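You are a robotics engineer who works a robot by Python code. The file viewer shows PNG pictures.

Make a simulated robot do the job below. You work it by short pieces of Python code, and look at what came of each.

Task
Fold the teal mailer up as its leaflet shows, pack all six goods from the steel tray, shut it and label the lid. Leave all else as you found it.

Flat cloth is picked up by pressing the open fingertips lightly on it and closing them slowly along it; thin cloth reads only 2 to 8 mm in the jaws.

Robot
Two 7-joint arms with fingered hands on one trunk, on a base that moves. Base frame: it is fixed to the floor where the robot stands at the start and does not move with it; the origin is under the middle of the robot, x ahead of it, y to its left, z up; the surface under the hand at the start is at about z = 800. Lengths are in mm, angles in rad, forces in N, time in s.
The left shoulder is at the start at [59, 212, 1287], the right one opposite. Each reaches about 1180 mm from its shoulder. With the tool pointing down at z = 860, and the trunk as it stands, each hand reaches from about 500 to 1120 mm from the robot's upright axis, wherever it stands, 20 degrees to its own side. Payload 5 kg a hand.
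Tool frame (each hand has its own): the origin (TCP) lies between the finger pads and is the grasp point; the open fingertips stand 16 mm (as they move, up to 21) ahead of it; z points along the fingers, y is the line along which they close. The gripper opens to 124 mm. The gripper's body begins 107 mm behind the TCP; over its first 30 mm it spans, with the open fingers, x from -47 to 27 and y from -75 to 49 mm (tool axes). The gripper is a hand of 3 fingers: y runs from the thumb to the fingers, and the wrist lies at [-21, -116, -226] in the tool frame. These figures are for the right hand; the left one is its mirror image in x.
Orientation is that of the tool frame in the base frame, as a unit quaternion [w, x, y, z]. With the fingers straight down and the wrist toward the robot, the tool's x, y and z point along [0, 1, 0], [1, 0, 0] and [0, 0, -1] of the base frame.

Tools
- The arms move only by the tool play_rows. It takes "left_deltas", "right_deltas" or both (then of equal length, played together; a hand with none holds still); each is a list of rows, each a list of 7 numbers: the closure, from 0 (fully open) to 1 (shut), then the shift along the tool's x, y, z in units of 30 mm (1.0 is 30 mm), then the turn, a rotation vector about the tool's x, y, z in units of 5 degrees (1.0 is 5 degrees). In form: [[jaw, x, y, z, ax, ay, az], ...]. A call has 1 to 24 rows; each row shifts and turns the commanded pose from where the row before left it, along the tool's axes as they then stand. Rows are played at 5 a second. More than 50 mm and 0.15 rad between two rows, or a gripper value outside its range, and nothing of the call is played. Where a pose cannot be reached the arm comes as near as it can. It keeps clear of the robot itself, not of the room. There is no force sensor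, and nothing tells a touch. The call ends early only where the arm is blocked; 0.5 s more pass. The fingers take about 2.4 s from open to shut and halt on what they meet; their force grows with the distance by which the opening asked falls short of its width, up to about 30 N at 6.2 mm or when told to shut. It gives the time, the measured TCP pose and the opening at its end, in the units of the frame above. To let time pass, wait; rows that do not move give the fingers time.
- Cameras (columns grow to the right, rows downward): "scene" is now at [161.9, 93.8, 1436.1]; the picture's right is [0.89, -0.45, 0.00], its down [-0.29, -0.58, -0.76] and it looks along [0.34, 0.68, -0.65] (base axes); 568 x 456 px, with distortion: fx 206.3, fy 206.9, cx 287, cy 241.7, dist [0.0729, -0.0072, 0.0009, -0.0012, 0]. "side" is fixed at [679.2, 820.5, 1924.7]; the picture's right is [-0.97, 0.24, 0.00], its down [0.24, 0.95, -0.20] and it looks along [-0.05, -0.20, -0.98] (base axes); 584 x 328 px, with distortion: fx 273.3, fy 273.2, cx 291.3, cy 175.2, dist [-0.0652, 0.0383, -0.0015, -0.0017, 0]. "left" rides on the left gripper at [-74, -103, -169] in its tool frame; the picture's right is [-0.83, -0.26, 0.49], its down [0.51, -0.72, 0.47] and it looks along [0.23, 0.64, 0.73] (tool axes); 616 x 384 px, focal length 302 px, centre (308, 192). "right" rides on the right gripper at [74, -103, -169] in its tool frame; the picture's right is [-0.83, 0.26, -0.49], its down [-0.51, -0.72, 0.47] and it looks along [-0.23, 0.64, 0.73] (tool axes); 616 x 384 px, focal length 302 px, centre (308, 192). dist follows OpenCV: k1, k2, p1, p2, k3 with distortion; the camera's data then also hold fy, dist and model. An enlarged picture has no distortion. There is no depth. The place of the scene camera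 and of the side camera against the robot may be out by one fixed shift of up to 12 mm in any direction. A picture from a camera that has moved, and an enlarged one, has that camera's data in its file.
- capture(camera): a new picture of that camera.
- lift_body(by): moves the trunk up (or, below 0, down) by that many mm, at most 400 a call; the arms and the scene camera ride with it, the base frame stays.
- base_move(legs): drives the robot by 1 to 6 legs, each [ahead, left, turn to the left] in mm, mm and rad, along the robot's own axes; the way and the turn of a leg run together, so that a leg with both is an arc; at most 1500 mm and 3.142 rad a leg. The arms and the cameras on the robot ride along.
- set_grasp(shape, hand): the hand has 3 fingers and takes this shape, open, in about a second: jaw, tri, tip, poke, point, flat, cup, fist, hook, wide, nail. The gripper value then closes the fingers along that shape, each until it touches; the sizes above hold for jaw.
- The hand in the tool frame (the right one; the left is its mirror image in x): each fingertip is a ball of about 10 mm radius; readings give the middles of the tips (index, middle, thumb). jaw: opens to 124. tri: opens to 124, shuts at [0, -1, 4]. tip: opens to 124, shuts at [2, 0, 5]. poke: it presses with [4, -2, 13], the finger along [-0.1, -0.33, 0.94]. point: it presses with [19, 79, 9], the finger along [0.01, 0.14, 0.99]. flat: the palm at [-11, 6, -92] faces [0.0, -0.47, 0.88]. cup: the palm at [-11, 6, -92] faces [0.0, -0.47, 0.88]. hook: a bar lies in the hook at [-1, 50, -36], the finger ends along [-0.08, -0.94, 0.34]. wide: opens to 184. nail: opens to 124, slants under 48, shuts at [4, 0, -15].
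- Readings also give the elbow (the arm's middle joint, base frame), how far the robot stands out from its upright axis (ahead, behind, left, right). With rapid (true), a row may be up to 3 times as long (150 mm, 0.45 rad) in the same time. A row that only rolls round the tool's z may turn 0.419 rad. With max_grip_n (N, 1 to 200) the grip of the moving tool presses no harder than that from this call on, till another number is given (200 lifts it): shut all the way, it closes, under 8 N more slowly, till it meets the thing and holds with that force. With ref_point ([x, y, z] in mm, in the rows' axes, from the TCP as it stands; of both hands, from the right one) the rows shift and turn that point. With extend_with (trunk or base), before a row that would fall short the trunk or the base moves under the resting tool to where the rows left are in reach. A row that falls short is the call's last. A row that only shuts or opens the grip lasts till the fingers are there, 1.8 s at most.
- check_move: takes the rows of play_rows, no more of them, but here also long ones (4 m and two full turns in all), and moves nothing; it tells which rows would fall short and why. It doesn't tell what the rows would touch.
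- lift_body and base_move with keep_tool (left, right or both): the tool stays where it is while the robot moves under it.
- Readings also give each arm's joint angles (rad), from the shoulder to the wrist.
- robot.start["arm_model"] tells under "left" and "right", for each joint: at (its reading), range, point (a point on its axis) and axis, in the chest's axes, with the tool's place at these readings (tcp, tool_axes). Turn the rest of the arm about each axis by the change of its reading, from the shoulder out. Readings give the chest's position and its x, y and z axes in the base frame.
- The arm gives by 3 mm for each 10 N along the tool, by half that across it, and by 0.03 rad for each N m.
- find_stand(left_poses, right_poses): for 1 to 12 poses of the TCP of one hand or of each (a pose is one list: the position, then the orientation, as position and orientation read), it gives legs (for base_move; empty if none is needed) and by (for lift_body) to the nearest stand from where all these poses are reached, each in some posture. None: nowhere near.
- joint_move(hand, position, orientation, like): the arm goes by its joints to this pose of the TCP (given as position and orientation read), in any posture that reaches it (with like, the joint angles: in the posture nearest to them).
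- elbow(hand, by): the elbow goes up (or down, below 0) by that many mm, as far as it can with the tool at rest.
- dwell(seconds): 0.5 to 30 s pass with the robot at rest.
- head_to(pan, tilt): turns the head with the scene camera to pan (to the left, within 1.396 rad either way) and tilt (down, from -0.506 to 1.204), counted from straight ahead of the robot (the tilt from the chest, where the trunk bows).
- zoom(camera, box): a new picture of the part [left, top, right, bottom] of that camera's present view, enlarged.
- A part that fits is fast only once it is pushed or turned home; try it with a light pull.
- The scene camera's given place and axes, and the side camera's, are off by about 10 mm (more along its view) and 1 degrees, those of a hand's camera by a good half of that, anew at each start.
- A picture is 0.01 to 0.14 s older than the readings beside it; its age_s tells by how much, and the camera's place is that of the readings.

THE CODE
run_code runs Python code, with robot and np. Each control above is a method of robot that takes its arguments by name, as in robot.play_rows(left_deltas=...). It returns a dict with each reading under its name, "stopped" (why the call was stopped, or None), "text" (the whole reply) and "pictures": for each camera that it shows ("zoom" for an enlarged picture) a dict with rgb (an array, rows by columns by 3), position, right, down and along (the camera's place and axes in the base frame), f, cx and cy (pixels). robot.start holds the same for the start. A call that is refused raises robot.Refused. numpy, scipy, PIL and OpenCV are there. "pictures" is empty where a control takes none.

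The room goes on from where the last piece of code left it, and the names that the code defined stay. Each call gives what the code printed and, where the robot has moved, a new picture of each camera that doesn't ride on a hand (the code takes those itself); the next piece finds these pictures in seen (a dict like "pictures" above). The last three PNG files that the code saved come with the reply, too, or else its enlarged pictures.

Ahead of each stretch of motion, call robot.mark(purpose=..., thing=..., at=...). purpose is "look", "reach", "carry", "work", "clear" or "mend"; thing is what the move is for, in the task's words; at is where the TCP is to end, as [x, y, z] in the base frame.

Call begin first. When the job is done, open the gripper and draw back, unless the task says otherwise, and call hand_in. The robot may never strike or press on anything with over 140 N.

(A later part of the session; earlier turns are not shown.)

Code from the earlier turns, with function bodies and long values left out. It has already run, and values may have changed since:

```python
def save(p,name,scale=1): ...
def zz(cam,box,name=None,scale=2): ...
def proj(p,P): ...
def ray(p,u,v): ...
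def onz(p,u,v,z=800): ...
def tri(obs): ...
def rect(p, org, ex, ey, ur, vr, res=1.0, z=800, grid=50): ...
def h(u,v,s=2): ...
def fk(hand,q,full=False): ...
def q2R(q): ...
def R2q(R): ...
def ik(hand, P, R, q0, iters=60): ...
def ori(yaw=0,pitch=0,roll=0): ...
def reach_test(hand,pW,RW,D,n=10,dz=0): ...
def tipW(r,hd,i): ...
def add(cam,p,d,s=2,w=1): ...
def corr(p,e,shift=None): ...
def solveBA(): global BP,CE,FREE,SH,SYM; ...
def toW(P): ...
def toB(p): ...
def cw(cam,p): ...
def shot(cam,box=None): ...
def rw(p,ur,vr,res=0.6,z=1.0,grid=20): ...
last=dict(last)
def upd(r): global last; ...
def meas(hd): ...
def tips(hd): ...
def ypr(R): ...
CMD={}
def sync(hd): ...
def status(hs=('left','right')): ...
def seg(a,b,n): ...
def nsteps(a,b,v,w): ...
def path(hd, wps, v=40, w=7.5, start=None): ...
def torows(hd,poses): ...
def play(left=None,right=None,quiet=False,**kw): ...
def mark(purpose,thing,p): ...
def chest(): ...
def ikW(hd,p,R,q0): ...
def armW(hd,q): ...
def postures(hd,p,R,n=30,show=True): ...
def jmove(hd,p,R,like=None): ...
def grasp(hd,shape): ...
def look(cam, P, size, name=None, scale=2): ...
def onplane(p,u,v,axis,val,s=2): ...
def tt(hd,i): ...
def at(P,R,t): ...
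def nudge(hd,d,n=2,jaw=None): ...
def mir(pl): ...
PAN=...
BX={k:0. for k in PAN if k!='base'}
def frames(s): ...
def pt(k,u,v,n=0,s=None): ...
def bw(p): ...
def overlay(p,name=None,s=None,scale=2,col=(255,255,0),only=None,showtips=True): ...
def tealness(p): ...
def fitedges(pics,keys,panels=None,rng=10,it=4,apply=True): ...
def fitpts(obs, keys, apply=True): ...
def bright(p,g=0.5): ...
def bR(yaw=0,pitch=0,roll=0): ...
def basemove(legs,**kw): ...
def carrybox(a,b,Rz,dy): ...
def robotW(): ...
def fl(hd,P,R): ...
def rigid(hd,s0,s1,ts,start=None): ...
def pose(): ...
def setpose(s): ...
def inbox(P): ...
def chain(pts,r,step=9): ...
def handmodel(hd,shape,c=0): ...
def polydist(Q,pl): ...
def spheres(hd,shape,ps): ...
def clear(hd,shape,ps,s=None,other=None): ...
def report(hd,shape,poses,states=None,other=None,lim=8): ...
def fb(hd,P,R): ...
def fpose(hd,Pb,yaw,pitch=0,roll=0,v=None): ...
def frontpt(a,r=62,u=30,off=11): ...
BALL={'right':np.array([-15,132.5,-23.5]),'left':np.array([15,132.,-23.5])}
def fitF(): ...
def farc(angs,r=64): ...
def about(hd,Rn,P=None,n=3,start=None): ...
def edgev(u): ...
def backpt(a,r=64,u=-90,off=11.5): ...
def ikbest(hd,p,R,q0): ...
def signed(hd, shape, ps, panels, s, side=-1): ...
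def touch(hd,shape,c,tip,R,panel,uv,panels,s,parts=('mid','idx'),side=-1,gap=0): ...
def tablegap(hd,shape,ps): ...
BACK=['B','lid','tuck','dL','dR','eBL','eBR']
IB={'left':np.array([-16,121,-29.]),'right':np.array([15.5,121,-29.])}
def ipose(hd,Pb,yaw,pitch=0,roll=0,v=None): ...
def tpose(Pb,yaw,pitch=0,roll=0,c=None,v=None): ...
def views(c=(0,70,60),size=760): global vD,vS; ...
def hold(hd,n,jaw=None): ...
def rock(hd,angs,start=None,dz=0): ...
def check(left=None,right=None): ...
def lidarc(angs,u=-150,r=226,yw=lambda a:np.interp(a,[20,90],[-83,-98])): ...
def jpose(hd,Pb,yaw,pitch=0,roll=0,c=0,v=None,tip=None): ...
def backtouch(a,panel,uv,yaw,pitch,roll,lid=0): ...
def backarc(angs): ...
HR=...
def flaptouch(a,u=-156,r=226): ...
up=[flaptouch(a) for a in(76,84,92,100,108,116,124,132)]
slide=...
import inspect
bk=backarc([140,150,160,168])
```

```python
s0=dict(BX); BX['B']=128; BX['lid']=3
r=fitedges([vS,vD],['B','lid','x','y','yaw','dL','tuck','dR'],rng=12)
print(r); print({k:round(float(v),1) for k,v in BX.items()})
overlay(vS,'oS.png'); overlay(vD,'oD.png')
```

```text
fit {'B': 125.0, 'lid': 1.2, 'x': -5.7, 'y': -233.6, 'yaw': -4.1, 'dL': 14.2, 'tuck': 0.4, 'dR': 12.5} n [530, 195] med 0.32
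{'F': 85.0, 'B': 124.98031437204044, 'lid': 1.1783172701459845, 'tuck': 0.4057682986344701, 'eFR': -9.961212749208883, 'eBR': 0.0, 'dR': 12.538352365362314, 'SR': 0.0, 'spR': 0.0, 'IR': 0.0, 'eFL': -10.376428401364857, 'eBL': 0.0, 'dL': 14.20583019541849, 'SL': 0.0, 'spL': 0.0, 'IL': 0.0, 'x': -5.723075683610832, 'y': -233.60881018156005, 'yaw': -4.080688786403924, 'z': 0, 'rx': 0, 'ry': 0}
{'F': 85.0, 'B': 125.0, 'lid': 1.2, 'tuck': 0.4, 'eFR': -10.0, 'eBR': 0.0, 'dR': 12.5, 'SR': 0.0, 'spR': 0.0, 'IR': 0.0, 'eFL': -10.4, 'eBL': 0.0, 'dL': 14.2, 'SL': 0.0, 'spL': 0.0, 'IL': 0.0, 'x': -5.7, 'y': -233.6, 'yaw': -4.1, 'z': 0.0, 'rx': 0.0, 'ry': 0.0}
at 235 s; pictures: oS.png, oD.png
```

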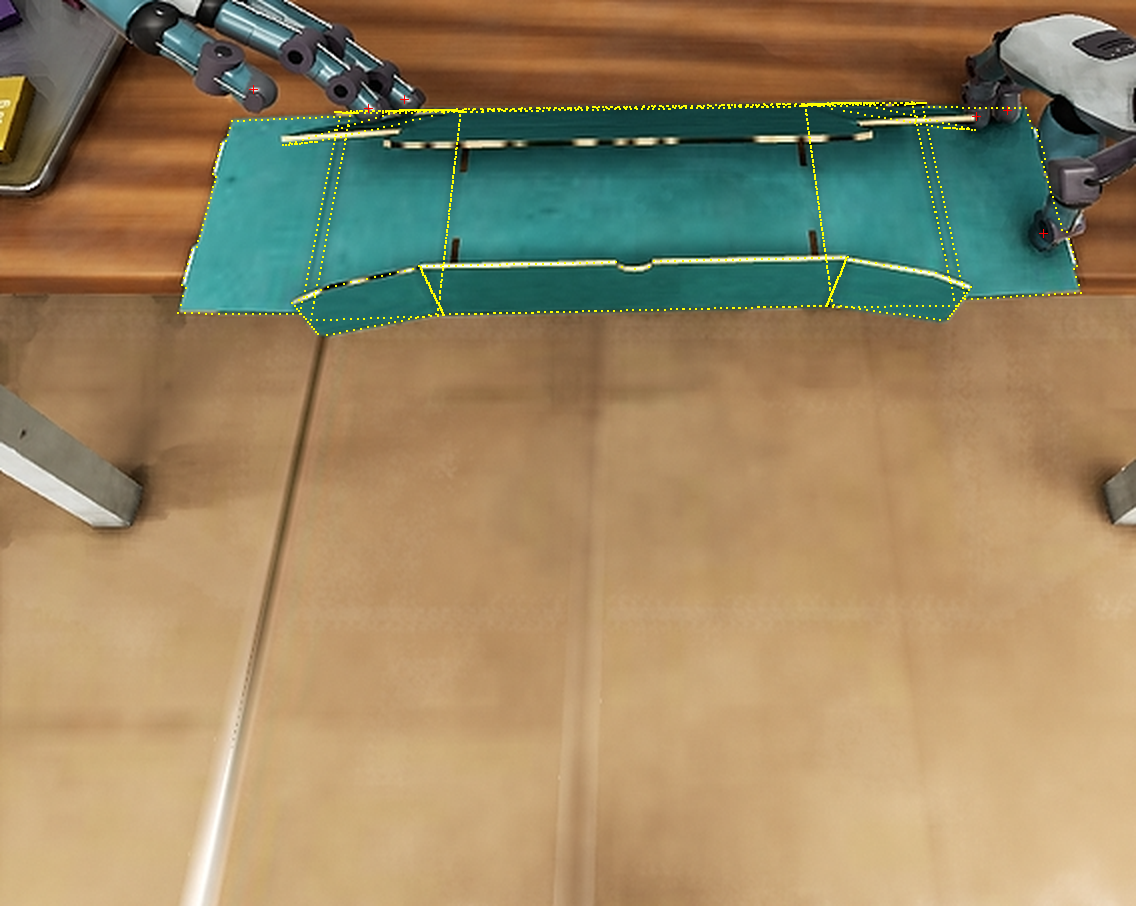

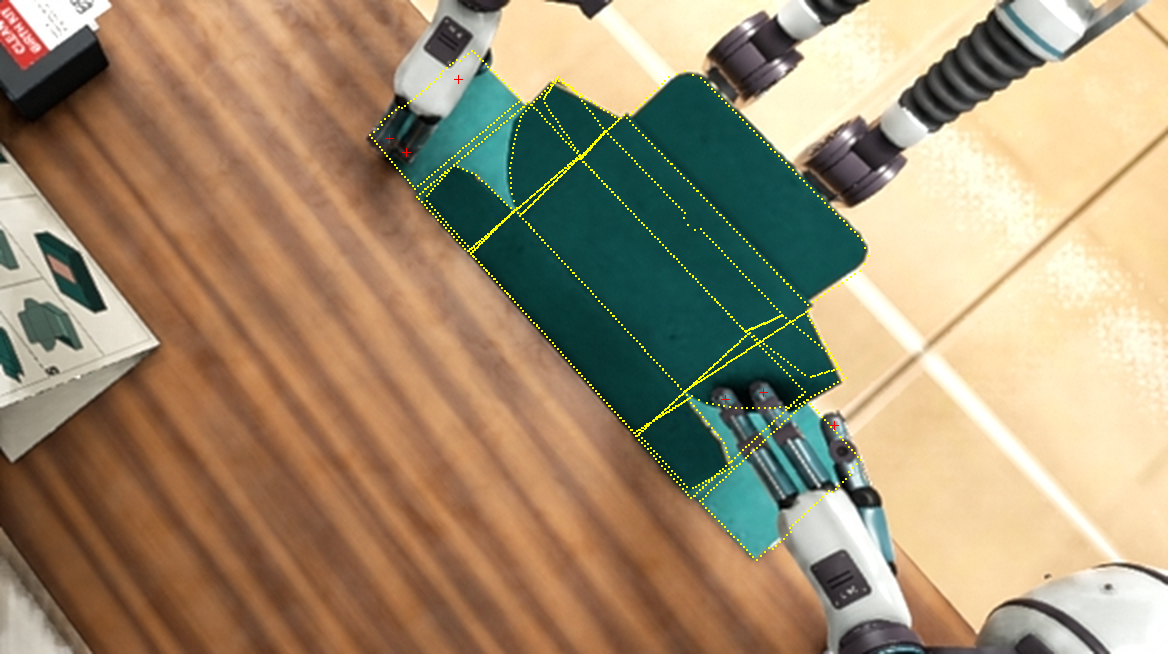

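```python
BX['dR']=0
bk=backarc([140,147])
play(left=[s[0] for s in slide+bk])
views((-40,-200,60),620)
BX['B']=143; BX['dL']=3; BX['lid']=0
r=fitedges([vS,vD],['B','lid','x','y','yaw'],rng=12)
overlay(vS,'oS.png'); overlay(vD,'oD.png')
```

```text
Traceback (most recent call last):
  File "code75", line 3, in <module>
    play(left=[s[0] for s in slide+bk])
    ~~~~^^^^^^^^^^^^^^^^^^^^^^^^^^^^^^^
  File "code12", line 45, in play
    r=upd(robot.play_rows(**{k+'_deltas':torows(k,v[i0:i1]) for k,v in P.items()},**kw))
          ~~~~~~~~~~~~~~~^^^^^^^^^^^^^^^^^^^^^^^^^^^^^^^^^^^^^^^^^^^^^^^^^^^^^^^^^^^^^^
Refused: row 5 steps farther than a row can; nothing moved
at 235 s; pictures: scene, side
```

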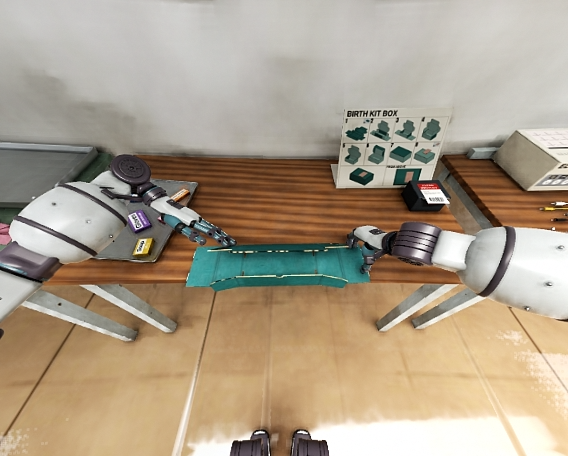

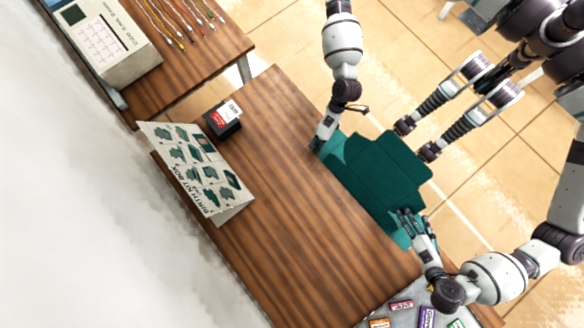

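```python
from scipy.spatial.transform import Rotation as Rot
prev=None
for s in slide+bk+backarc([150,160,168]):
    p,R=s[0][0],s[0][1]
    d=(np.linalg.norm(p-prev[0]), np.degrees(np.linalg.norm(Rot.from_matrix(prev[1].T@R).as_rotvec()))) if prev is not None else None
    print(np.round(inbox(p),1), d, {k:round(float(v),1) for k,v in s[1].items()})
    prev=(p,R)
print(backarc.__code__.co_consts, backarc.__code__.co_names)
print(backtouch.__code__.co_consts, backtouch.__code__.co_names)
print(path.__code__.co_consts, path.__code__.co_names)
print(last('left') if callable(last) else last)
```

```text
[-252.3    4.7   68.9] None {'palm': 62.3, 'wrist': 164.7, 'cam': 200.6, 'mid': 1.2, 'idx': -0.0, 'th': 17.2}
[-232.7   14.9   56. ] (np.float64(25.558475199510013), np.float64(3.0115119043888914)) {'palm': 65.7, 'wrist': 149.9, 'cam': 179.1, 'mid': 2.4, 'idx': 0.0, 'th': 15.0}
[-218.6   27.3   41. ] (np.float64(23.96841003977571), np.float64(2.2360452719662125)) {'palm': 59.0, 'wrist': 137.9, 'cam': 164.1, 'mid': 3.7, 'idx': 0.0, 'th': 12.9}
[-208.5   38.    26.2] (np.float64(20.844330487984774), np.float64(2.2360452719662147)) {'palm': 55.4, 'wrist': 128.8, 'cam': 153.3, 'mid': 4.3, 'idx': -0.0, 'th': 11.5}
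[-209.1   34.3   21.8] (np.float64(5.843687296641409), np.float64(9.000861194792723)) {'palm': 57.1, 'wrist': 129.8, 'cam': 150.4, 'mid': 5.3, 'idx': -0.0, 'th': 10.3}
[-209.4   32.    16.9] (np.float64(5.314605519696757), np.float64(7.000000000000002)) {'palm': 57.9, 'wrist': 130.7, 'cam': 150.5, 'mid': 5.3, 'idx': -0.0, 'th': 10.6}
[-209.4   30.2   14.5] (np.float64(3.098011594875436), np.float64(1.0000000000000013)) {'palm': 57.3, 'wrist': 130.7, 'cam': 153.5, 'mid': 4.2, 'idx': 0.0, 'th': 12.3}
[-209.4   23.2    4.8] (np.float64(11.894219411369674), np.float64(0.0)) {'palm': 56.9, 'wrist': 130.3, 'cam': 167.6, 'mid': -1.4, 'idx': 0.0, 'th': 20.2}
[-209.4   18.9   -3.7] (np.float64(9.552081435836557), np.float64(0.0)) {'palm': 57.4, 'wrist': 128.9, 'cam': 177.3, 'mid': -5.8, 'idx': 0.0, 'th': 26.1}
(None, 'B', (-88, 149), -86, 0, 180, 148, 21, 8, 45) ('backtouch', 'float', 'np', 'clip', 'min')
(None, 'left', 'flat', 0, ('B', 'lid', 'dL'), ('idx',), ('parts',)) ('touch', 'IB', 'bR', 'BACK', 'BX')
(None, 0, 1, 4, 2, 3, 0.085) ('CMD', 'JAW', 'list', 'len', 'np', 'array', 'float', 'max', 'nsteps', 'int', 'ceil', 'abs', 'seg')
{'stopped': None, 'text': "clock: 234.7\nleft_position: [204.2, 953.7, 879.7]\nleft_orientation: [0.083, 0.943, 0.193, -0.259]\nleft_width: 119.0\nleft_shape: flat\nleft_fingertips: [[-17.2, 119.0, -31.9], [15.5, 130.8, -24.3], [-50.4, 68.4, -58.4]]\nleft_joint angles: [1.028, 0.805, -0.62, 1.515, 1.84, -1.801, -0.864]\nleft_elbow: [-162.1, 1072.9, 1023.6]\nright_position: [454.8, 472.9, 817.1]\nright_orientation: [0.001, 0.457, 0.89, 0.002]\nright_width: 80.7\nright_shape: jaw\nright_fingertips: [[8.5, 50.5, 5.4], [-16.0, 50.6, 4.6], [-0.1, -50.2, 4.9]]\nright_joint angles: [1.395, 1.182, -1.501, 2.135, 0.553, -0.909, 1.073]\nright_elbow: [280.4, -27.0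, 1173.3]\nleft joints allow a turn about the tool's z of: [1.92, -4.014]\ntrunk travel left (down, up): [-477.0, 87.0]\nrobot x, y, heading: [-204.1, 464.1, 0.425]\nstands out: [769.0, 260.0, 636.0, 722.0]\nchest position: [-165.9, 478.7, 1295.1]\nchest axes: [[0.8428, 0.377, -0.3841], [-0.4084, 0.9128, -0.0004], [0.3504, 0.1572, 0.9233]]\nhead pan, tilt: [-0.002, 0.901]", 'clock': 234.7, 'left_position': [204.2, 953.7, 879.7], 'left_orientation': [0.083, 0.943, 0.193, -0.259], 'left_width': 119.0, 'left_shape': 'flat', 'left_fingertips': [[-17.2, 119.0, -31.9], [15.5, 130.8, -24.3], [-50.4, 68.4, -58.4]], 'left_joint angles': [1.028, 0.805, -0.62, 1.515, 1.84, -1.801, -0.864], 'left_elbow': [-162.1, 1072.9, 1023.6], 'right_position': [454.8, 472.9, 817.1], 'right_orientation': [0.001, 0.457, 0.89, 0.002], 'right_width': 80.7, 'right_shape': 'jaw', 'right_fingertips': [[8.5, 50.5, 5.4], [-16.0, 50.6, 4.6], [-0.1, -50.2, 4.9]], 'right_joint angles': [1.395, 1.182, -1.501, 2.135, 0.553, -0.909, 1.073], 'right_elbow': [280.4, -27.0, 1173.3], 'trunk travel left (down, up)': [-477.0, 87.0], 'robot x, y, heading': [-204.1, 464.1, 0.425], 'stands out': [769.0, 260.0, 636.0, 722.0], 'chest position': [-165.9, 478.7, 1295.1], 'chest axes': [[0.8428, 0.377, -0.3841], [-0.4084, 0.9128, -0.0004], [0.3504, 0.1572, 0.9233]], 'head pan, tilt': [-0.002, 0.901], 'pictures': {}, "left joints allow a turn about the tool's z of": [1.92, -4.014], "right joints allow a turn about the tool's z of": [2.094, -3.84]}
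at 235 s; pictures: none, as the robot has not moved
```

```python
bk=backarc([137,142,148])
play(left=[s[0] for s in slide+bk])
views((-40,-200,60),620)
BX['B']=143; BX['dL']=3; BX['lid']=0
r=fitedges([vS,vD],['B','lid','x','y','yaw'],rng=12)
overlay(vS,'oS.png'); overlay(vD,'oD.png')
```

```text
left p [-212.9 -185.3   18.9] ypr [-89.6   0.8 -11. ] err [-0.6  1.7  2.7] [-0.  -0.8  0.5] w 119.0 flat elb [-566. -496.  198.] q [ 0.94  0.8  -0.63  1.69  1.57 -1.43 -0.88]
   tips [[-93.9, -193.9, 55.6], [-82.6, -164.6, 41.6], [-143.6, -224.2, 87.6]] tool [[-15.9, 119.5, -32.6], [15.5, 130.8, -24.3], [-51.6, 70.0, -58.9]]
fit {'B': 125.1, 'lid': 23.9, 'x': -5.7, 'y': -237.0, 'yaw': -3.4} n [387, 244] med 0.47
at 237 s; pictures: scene, side, oS.png, oD.png
```

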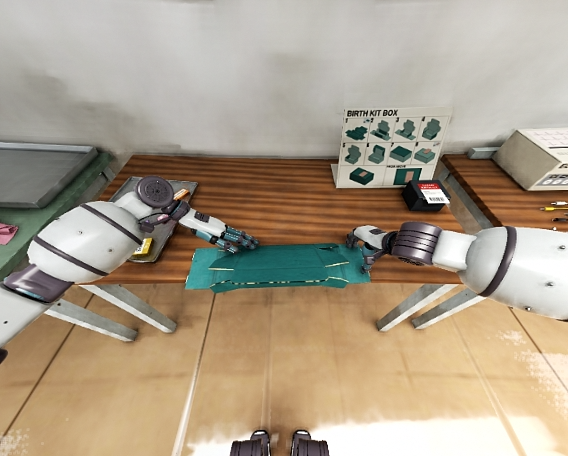

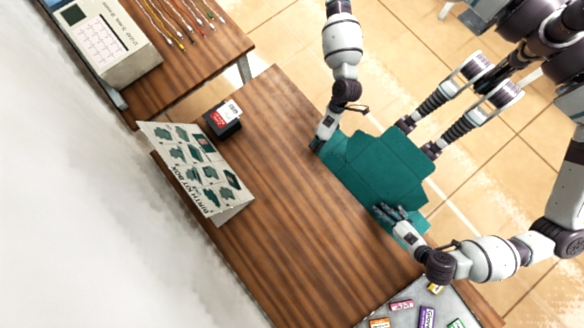

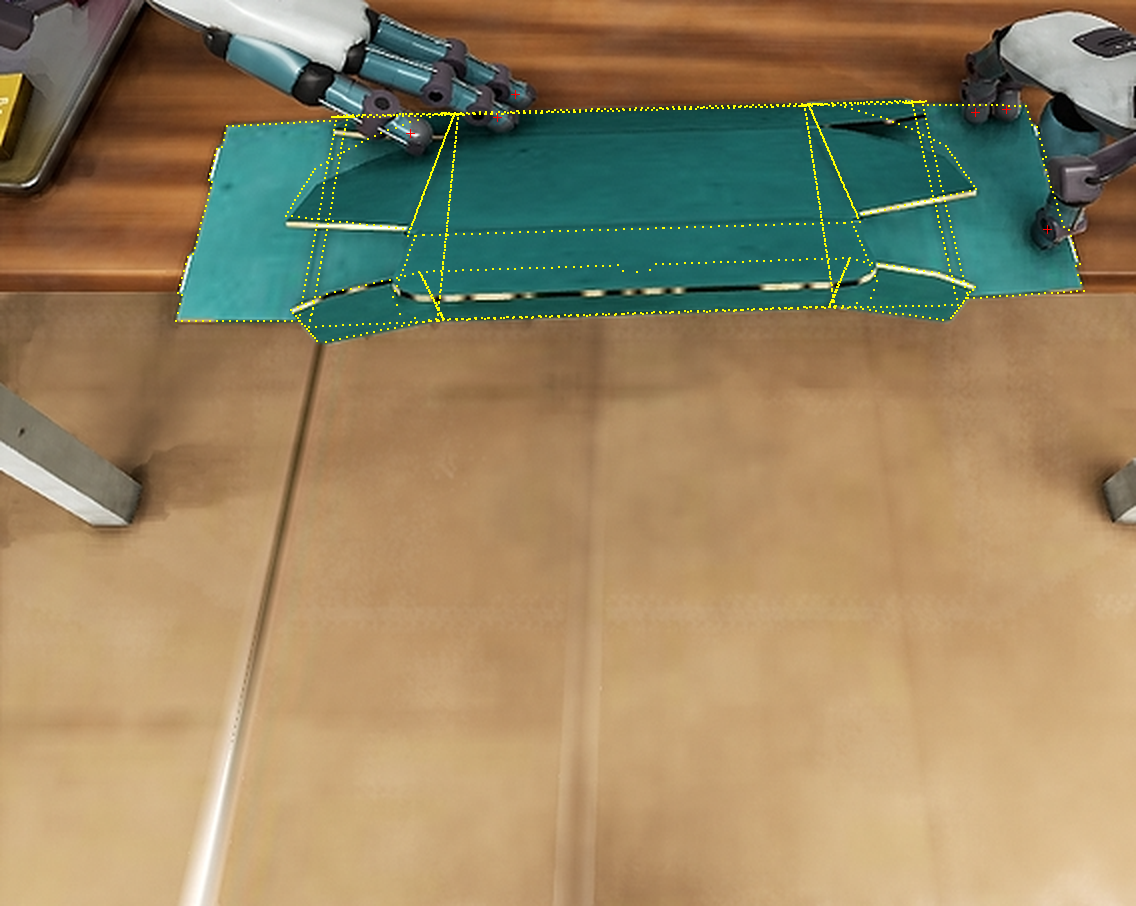

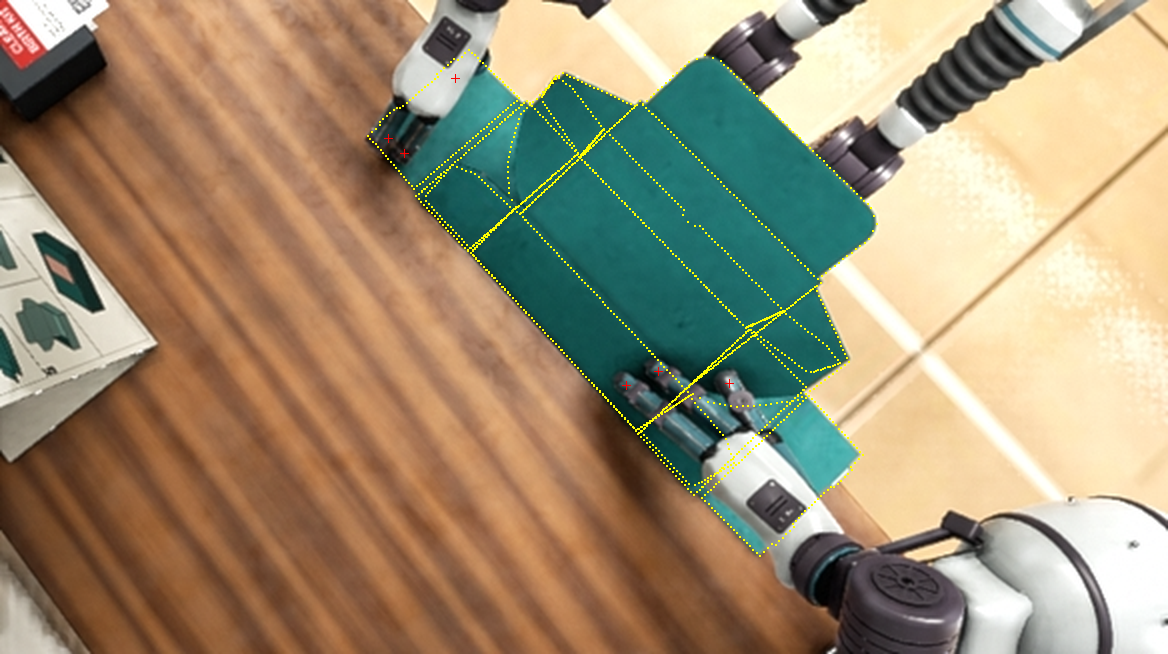

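```python
BX['B']=139; BX['lid']=2
r=fitedges([vS,vD],['B','x','y','yaw'],rng=8)
print({k:round(float(v),1) for k,v in BX.items()})
bk=backarc([152,160,168])
for s in bk: print(np.round(inbox(s[0][0]),1), {k:round(float(v),1) for k,v in s[1].items()})
play(left=[s[0] for s in bk])
views((-40,-200,60),620)
BX['B']=146; BX['lid']=0
r=fitedges([vS,vD],['B','x','y','yaw'],rng=10)
overlay(vS,'oS.png'); overlay(vD,'oD.png')
```

```text
fit {'B': 133.6, 'x': -5.7, 'y': -237.0, 'yaw': -3.4} n [284, 153] med 0.4
{'F': 85.0, 'B': 133.6, 'lid': 2.0, 'tuck': 0.4, 'eFR': -10.0, 'eBR': 0.0, 'dR': 0.0, 'SR': 0.0, 'spR': 0.0, 'IR': 0.0, 'eFL': -10.4, 'eBL': 0.0, 'dL': 3.0, 'SL': 0.0, 'spL': 0.0, 'IL': 0.0, 'x': -5.7, 'y': -237.0, 'yaw': -3.4, 'z': 0.0, 'rx': 0.0, 'ry': 0.0}
[-209.4   28.6   12.6] {'palm': 56.8, 'wrist': 130.7, 'cam': 156.5, 'mid': 3.0, 'idx': 0.0, 'th': 13.9}
[-209.4   23.2    4.8] {'palm': 56.9, 'wrist': 130.3, 'cam': 167.6, 'mid': -1.4, 'idx': 0.0, 'th': 20.2}
[-209.4   18.9   -3.7] {'palm': 57.4, 'wrist': 128.9, 'cam': 177.3, 'mid': -5.8, 'idx': 0.0, 'th': 26.1}
left p [-211.8 -203.2    4.2] ypr [-88.3   3.1 -11.5] err [1.7 2.4 7.9] [-0.4 -3.1  1.2] w 0.0 flat elb [-577. -516.  192.] q [ 0.87  0.81 -0.61  1.71  1.59 -1.38 -0.89]
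   tips [[-91.2, -208.2, 48.0], [-83.0, -179.2, 31.9], [-144.3, -239.4, 75.3]] tool [[-15.9, 122.6, -34.8], [15.5, 130.8, -24.3], [-50.9, 70.1, -58.5]]
fit {'B': 139.5, 'x': -4.8, 'y': -243.3, 'yaw': -2.1} n [159, 171] med 0.36
at 241 s; pictures: scene, side, oS.png, oD.png
```

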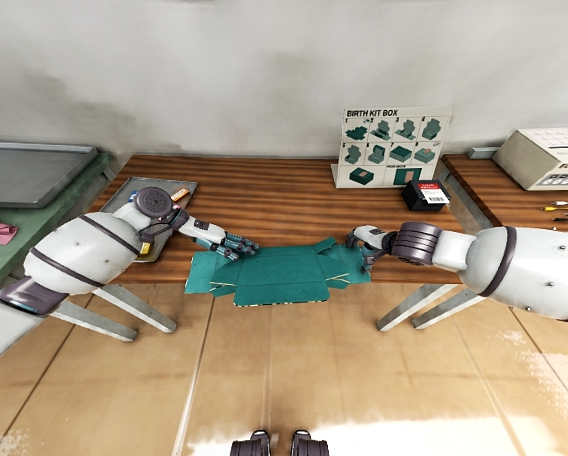

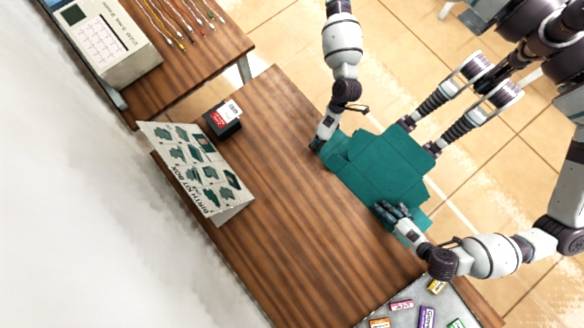

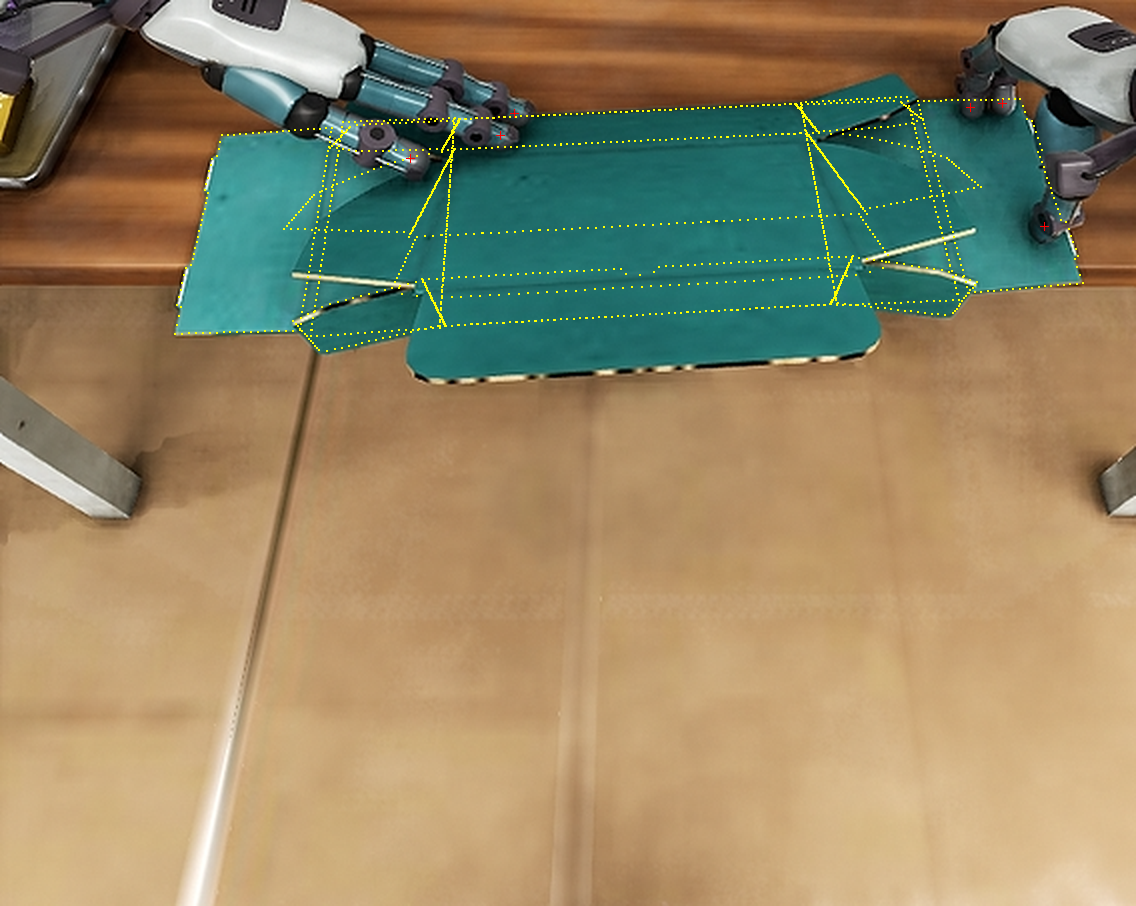

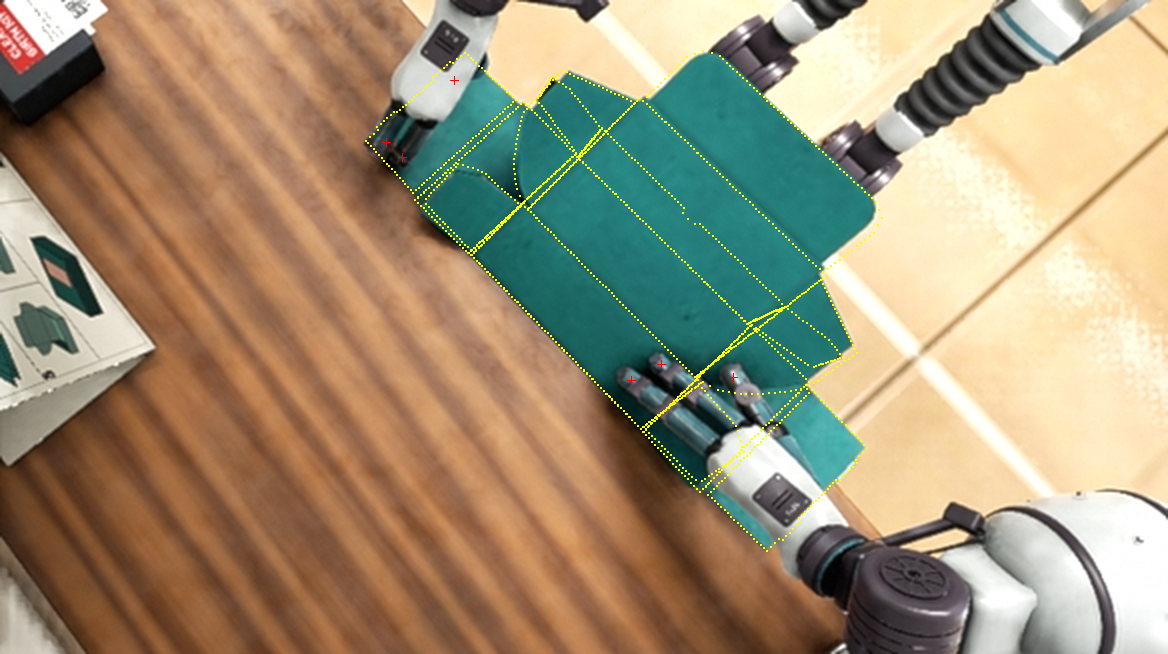

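```python
print(PAN['dL']); print(PAN['tuck']); print(PAN['eBR']); print(PAN['eFR'])
BX.update(B=146,lid=8,tuck=0,dL=0,dR=0,eBR=-20)
for B0,l0 in [(143,15),(146,10),(150,5)]:
    BX.update(B=B0,lid=l0,tuck=0,dL=0,dR=0,eBR=-20)
    fitedges([vS,vD],['B','lid','tuck','dL','dR','eBR'],rng=25,it=6)
overlay(vS,'oS.png'); overlay(vD,'oD.png')
```

```text
('lid', (-117, 0), (0, 1), [(-117, 165), (-125, 165), (-140, 170), (-160, 187), (-175, 208), (-189, 233), (-189, 290), (-117, 316)])
('lid', (0, 322.5), (1, 0), [(-113, 322.5), (113, 322.5), (113, 378), (107, 392), (93, 398), (-93, 398), (-107, 392), (-113, 378)])
('B', (124.5, 0), (0, -1), [(124.5, 84.5), (198, 84.5), (202, 89), (202, 144), (178, 157), (124.5, 160.5)])
('F', (124.5, 0), (0, -1), [(124.5, -84.5), (198, -84.5), (202, -89), (202, -144), (178, -157), (124.5, -160.5)])
fit {'B': 135.1, 'lid': 20.5, 'tuck': -12.6, 'dL': 10.1, 'dR': 11.3, 'eBR': -15.3} n [255, 299] med 0.63
fit {'B': 135.1, 'lid': 20.5, 'tuck': -12.4, 'dL': 10.2, 'dR': 11.3, 'eBR': -15.3} n [254, 299] med 0.63
fit {'B': 135.1, 'lid': 20.5, 'tuck': -12.4, 'dL': 10.2, 'dR': 11.3, 'eBR': -15.3} n [254, 299] med 0.63
at 241 s; pictures: oS.png, oD.png
```

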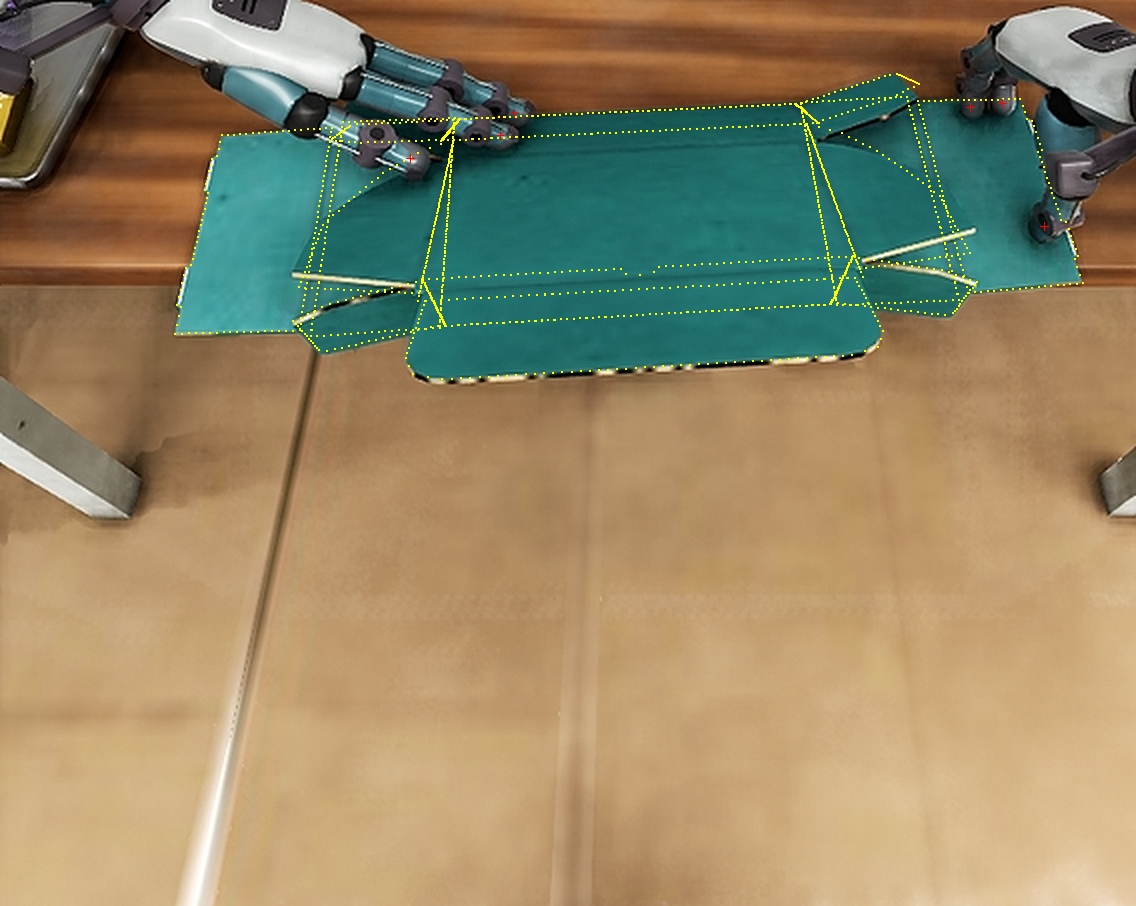

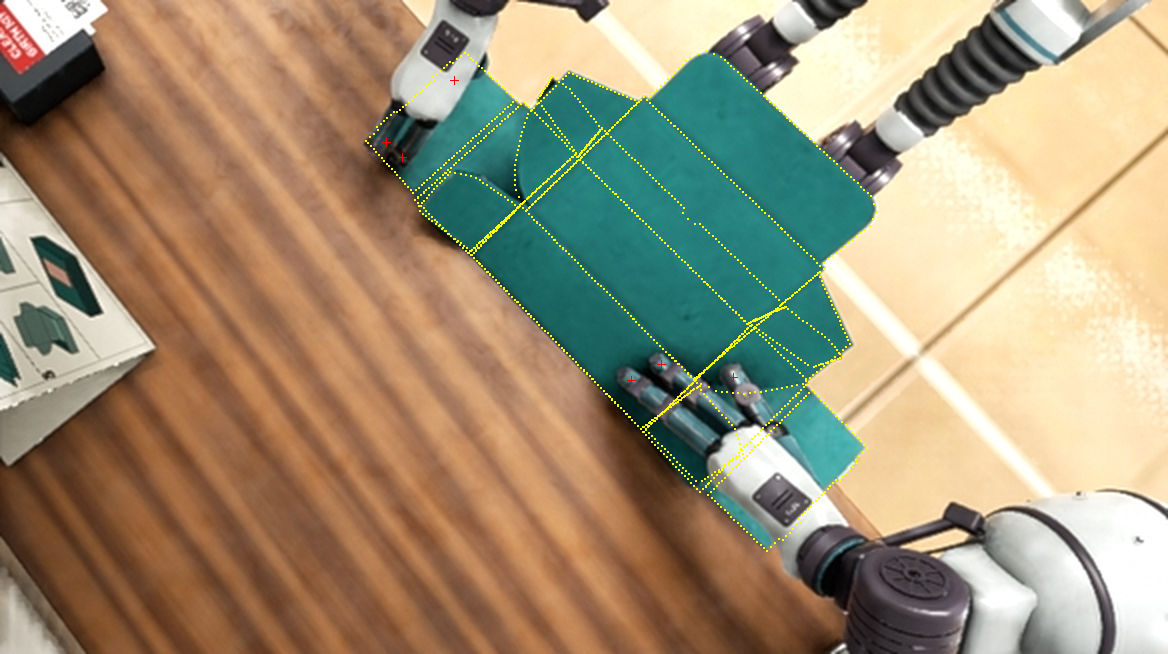

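```python
BX.update(B=146,lid=2,tuck=0,dL=0,dR=0,eBR=-15,eBL=-12)
import dis
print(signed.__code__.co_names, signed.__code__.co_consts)
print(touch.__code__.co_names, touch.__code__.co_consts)
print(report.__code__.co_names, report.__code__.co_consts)
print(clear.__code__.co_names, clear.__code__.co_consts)
print(BALL, IB, BACK)
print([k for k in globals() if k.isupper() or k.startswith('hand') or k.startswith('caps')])
print(PAN.keys())
```

```text
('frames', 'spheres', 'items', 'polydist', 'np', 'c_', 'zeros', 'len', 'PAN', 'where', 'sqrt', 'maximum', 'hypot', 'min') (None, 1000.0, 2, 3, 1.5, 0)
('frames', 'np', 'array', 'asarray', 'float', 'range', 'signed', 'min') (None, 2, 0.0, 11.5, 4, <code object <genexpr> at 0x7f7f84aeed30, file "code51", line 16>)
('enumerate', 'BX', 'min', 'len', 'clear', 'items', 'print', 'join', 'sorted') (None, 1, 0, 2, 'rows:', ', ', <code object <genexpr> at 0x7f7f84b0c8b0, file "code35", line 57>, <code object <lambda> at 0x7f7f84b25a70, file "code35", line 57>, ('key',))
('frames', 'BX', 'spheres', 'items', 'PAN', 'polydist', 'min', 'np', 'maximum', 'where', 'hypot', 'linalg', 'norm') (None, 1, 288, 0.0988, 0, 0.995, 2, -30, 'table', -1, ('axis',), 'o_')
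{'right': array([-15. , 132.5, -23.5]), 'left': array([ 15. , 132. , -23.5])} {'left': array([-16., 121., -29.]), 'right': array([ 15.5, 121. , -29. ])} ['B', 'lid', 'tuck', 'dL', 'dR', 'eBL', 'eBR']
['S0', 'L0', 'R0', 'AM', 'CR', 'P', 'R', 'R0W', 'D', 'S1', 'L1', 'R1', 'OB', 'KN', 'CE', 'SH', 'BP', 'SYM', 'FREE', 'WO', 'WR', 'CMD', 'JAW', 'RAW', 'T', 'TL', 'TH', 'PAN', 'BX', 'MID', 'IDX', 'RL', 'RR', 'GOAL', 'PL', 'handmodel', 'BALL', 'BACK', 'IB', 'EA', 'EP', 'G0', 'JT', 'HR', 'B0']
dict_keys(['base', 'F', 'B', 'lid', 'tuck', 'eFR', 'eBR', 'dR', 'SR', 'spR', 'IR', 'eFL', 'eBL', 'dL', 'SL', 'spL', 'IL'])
at 241 s; pictures: none, as the robot has not moved
```

```python
def fmt(g): return {k:round(float(v),1) for k,v in g.items()}
def ypr(R):
    return None
rel=[];relS=[]
for a,u,r,yw,ro,e in [(156,-88,68,-86,-11,-14),(146,-89,68,-87,-15,-12),(136,-93,68,-88,-22,-8),(125,-99,67,-89,-29,-8),(114,-106,64,-90,-35,-8),(103,-113,58,-91,-38,-8),(92,-120,51,-92,-38,-8),(80,-128,45,-92,-36,-8)]:
    s=dict(BX); s.update(B=a,eBL=e,lid=0)
    t=touch('left','flat',0,IB['left'],bR(yw,0,ro),'B',(u,81+r),('B','lid','dL','eBL'),s,parts=('idx','mid') if a<150 else ('idx',))
    rel.append(t[0]); relS.append(s)
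    print(a,np.round(inbox(t[0][0]),1),fmt(t[1]))
report('left','flat',rel,relS)
print(spheres('left','flat',rel[-1]).keys() if hasattr(spheres('left','flat',rel[-1]),'keys') else spheres)
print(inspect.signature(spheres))
```

```text
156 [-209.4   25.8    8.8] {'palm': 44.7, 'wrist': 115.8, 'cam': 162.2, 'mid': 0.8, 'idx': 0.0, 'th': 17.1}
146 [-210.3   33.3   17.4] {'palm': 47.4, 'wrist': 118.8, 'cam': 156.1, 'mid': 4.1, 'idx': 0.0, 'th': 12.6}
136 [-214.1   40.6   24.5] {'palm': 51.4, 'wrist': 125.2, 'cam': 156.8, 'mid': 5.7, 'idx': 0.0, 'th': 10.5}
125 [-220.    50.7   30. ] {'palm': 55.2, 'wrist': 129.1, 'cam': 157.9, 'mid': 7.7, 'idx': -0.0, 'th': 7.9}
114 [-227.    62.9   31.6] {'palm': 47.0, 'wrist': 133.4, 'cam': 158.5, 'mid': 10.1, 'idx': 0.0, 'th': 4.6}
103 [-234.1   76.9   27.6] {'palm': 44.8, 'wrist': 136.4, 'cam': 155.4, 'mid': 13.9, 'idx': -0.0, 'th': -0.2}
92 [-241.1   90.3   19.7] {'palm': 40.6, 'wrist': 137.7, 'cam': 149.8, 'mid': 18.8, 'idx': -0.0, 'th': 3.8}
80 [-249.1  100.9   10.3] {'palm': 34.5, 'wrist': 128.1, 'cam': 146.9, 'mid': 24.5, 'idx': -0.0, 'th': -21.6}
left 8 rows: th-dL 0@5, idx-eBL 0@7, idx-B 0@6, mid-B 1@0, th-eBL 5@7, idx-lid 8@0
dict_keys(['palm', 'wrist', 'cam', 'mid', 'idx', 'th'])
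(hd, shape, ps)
at 241 s; pictures: none, as the robot has not moved
```

```python
rel=[];relS=[]
for a,u,r,yw,ro,e in [(156,-88,68,-86,-11,-14),(146,-89,68,-87,-17,-12),(136,-94,68,-88,-24,-8),(125,-101,66,-89,-31,-8),(114,-109,60,-90,-38,-8),(103,-117,52,-91,-42,-8),(92,-125,46,-92,-40,-8),(80,-140,43,-92,-34,-8)]:
    s=dict(BX); s.update(B=a,eBL=e,lid=0)
    t=touch('left','flat',0,IB['left'],bR(yw,0,ro),'B',(u,81+r),('B','lid','dL','eBL'),s,parts=('idx','mid') if a<150 else ('idx',))
    rel.append(t[0]); relS.append(s)
    print(a,np.round(inbox(t[0][0]),1),fmt(t[1]))
def eart(hd,ear,e,r,z,yw,pi,ro,tip='idx',gap=0,wall=None,s0=None):
    s=dict(s0 or BX); s[ear]=e
    if wall is not None: s[ear[1]]=wall
    su=-1 if ear[2]=='L' else 1; sv=1 if ear[1]=='B' else -1
    t=touch(hd,'flat',0,(IB if tip=='idx' else BALL)[hd],bR(yw,pi,ro),ear,(su*(124.5+r),sv*(81+z)),(ear,),s,parts=('idx','mid'),gap=gap)
    return t[0],s,t[1]
S1_=dict(BX); S1_.update(B=84,lid=0,eBL=-8)
pre=[eart('left','eBL',-10,36,40,-92,0,-28,gap=8,wall=81,s0=S1_),eart('left','eBL',-10,58,38,-92,0,-22,gap=8,wall=81,s0=S1_)]
for p in pre: print(np.round(inbox(p[0][0]),1),fmt(p[2]))
report('left','flat',rel+[p[0] for p in pre],relS+[p[1] for p in pre],lim=12)
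print(check(left=rel+[p[0] for p in pre]))
print([round(tablegap('left','flat',p),1) for p in rel+[p[0] for p in pre]])
```

```text
156 [-209.4   25.8    8.8] {'palm': 44.7, 'wrist': 115.8, 'cam': 162.2, 'mid': 0.8, 'idx': 0.0, 'th': 17.1}
146 [-210.2   32.2   17.2] {'palm': 46.7, 'wrist': 118.5, 'cam': 158.9, 'mid': 3.0, 'idx': 0.0, 'th': 14.1}
136 [-215.    39.5   24.4] {'palm': 50.7, 'wrist': 125.6, 'cam': 160.3, 'mid': 4.6, 'idx': 0.0, 'th': 12.1}
125 [-222.    50.2   29.2] {'palm': 53.1, 'wrist': 129.9, 'cam': 162.2, 'mid': 6.6, 'idx': 0.0, 'th': 9.5}
114 [-230.    62.9   28.2] {'palm': 53.4, 'wrist': 134.3, 'cam': 164.9, 'mid': 8.6, 'idx': -0.0, 'th': 7.0}
103 [-238.1   76.1   22.2] {'palm': 52.4, 'wrist': 137.8, 'cam': 163.8, 'mid': 12.0, 'idx': 0.0, 'th': 6.2}
92 [-246.1   89.4   14.9] {'palm': 39.7, 'wrist': 139.3, 'cam': 156.3, 'mid': 17.9, 'idx': 0.0, 'th': 2.8}
80 [-261.   103.3    8. ] {'palm': 36.8, 'wrist': 136.0, 'cam': 158.3, 'mid': 26.3, 'idx': -0.0, 'th': -20.1}
[-277.5  116.9    3.4] {'palm': 45.9, 'wrist': 158.7, 'cam': 207.6, 'mid': 36.1, 'idx': 8.0, 'th': 3.3}
[-299.   124.1    1.1] {'palm': 58.3, 'wrist': 174.1, 'cam': 221.4, 'mid': 37.2, 'idx': 8.0, 'th': 15.6}
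left 10 rows: idx-eBL 0@7, idx-B 0@4, mid-B 1@0, th-eBL 2@6, mid-table 5@9, th-dL 6@5, idx-lid 8@0
True
Traceback (most recent call last):
  File "code82", line 18, in <module>
    print([round(tablegap('left','flat',p),1) for p in rel+[p[0] for p in pre]])
           ~~~~~^^^^^^^^^^^^^^^^^^^^^^^^^^^^^
TypeError: type dict doesn't define __round__ method
at 241 s; pictures: scene, side
```

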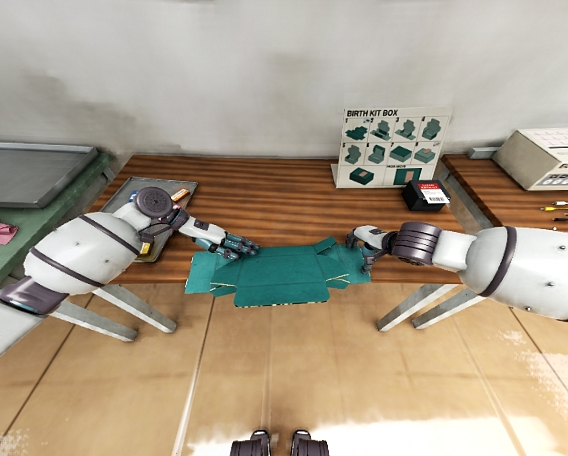

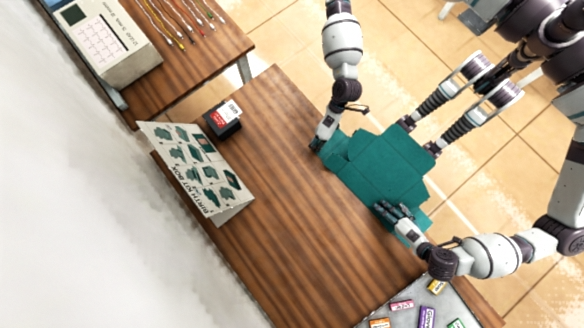

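```python
upd(robot.dwell(seconds=4))
mark('reach','left back ear of the teal mailer',pre[-1][0][0])
play(left=rel+[p[0] for p in pre])
views((-40,-200,100),700)
BX.update(B=84,lid=0,eBL=-8,eBR=-8)
fitedges([vS,vD],['B','lid','x','y','yaw','eBL','eBR','F','tuck','dL','dR'],rng=14,it=6)
overlay(vS,'oS.png'); overlay(vD,'oD.png')
```

```text
Traceback (most recent call last):
  File "code83", line 3, in <module>
    play(left=rel+[p[0] for p in pre])
    ~~~~^^^^^^^^^^^^^^^^^^^^^^^^^^^^^^
  File "code12", line 51, in play
    if not quiet: status(tuple(P))
                  ~~~~~~^^^^^^^^^^
  File "code12", line 18, in status
    print(hd,'p',p.round(1),'ypr',ypr(R).round(1),'err',(p-cp).round(1),np.degrees(Rot.from_matrix(R@cR.T).as_rotvec()).round(1),'w',last[hd+'_width'],last[hd+'_shape'],'elb',toW(last[hd+'_elbow']).round(0),'q',np.round(last[hd+'_joint angles'],2))
                                  ^^^^^^^^^^^^
AttributeError: 'NoneType' object has no attribute 'round'
at 248 s; pictures: scene, side
```

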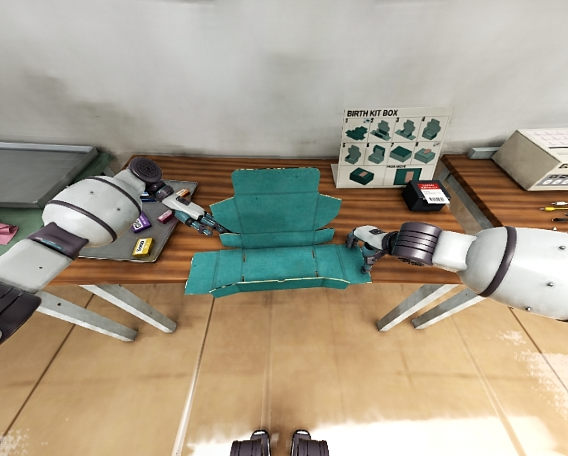

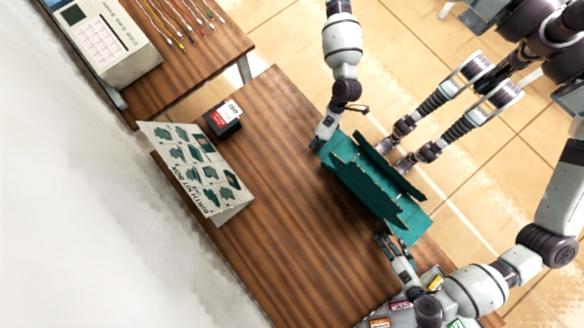

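```python
D0=ori(0,0,0)
tgt=ori(25,15,-20)@D0.T
for seq in ['ZXY','ZYX']:
    print(seq,Rot.from_matrix(tgt).as_euler(seq,degrees=True))
def ypr(R):
    return Rot.from_matrix(R@D0.T).as_euler('ZXY',degrees=True)*SG
SG=np.sign(Rot.from_matrix(tgt).as_euler('ZXY',degrees=True))*np.sign([25,15,-20])
print(ypr(ori(25,15,-20)),ypr(ori(-95,35,40)))
status()
views((-40,-200,100),700)
BX.update(B=84,lid=0,eBL=-8,eBR=-8)
fitedges([vS,vD],['B','lid','x','y','yaw','eBL','eBR','F','tuck','dL','dR'],rng=14,it=6)
overlay(vS,'oS.png'); overlay(vD,'oD.png')
```

```text
ZXY [ 25.  15. -20.]
ZYX [ 19.62 -19.29  15.92]
[ 25.  15. -20.] [-95.  35.  40.]
left p [-298.7 -109.4    1.9] ypr [-94.   -0.1 -22. ] err [ 0.4 -0.9  0.8] [0.  0.1 0.1] w 119.1 flat elb [-526. -421.  240.] q [ 1.18  0.72 -0.77  1.19  1.7  -1.67 -1.14]
   tips [[-180.7, -121.2, 35.7], [-166.6, -95.0, 18.3], [-231.8, -139.5, 74.5]] tool [[-16.1, 118.5, -30.2], [15.5, 130.8, -24.3], [-50.8, 68.7, -58.0]]
right p [ 262.2 -240.6   17. ] ypr [ 6.1  0.2 -0.2] err [-0.4  1.1  8. ] [ 0.2 -0.1  0.3] w 82.4 jaw elb [ 604. -644.  375.] q [ 1.4   1.18 -1.5   2.14  0.55 -0.91  1.07]
   tips [[248.5, -189.7, 11.8], [272.0, -189.5, 12.6], [269.6, -292.6, 13.7]] tool [[8.2, 52.0, 5.4], [-15.2, 49.8, 4.6], [-1.9, -52.5, 3.1]]
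fit {'B': 87.3, 'lid': -0.6, 'x': -4.6, 'y': -246.2, 'yaw': -1.6, 'eBL': -12.8, 'eBR': -14.7, 'F': 89.1, 'tuck': 0.0, 'dL': 5.7, 'dR': -2.5} n [291, 182] med 0.56
at 248 s; pictures: oS.png, oD.png
```

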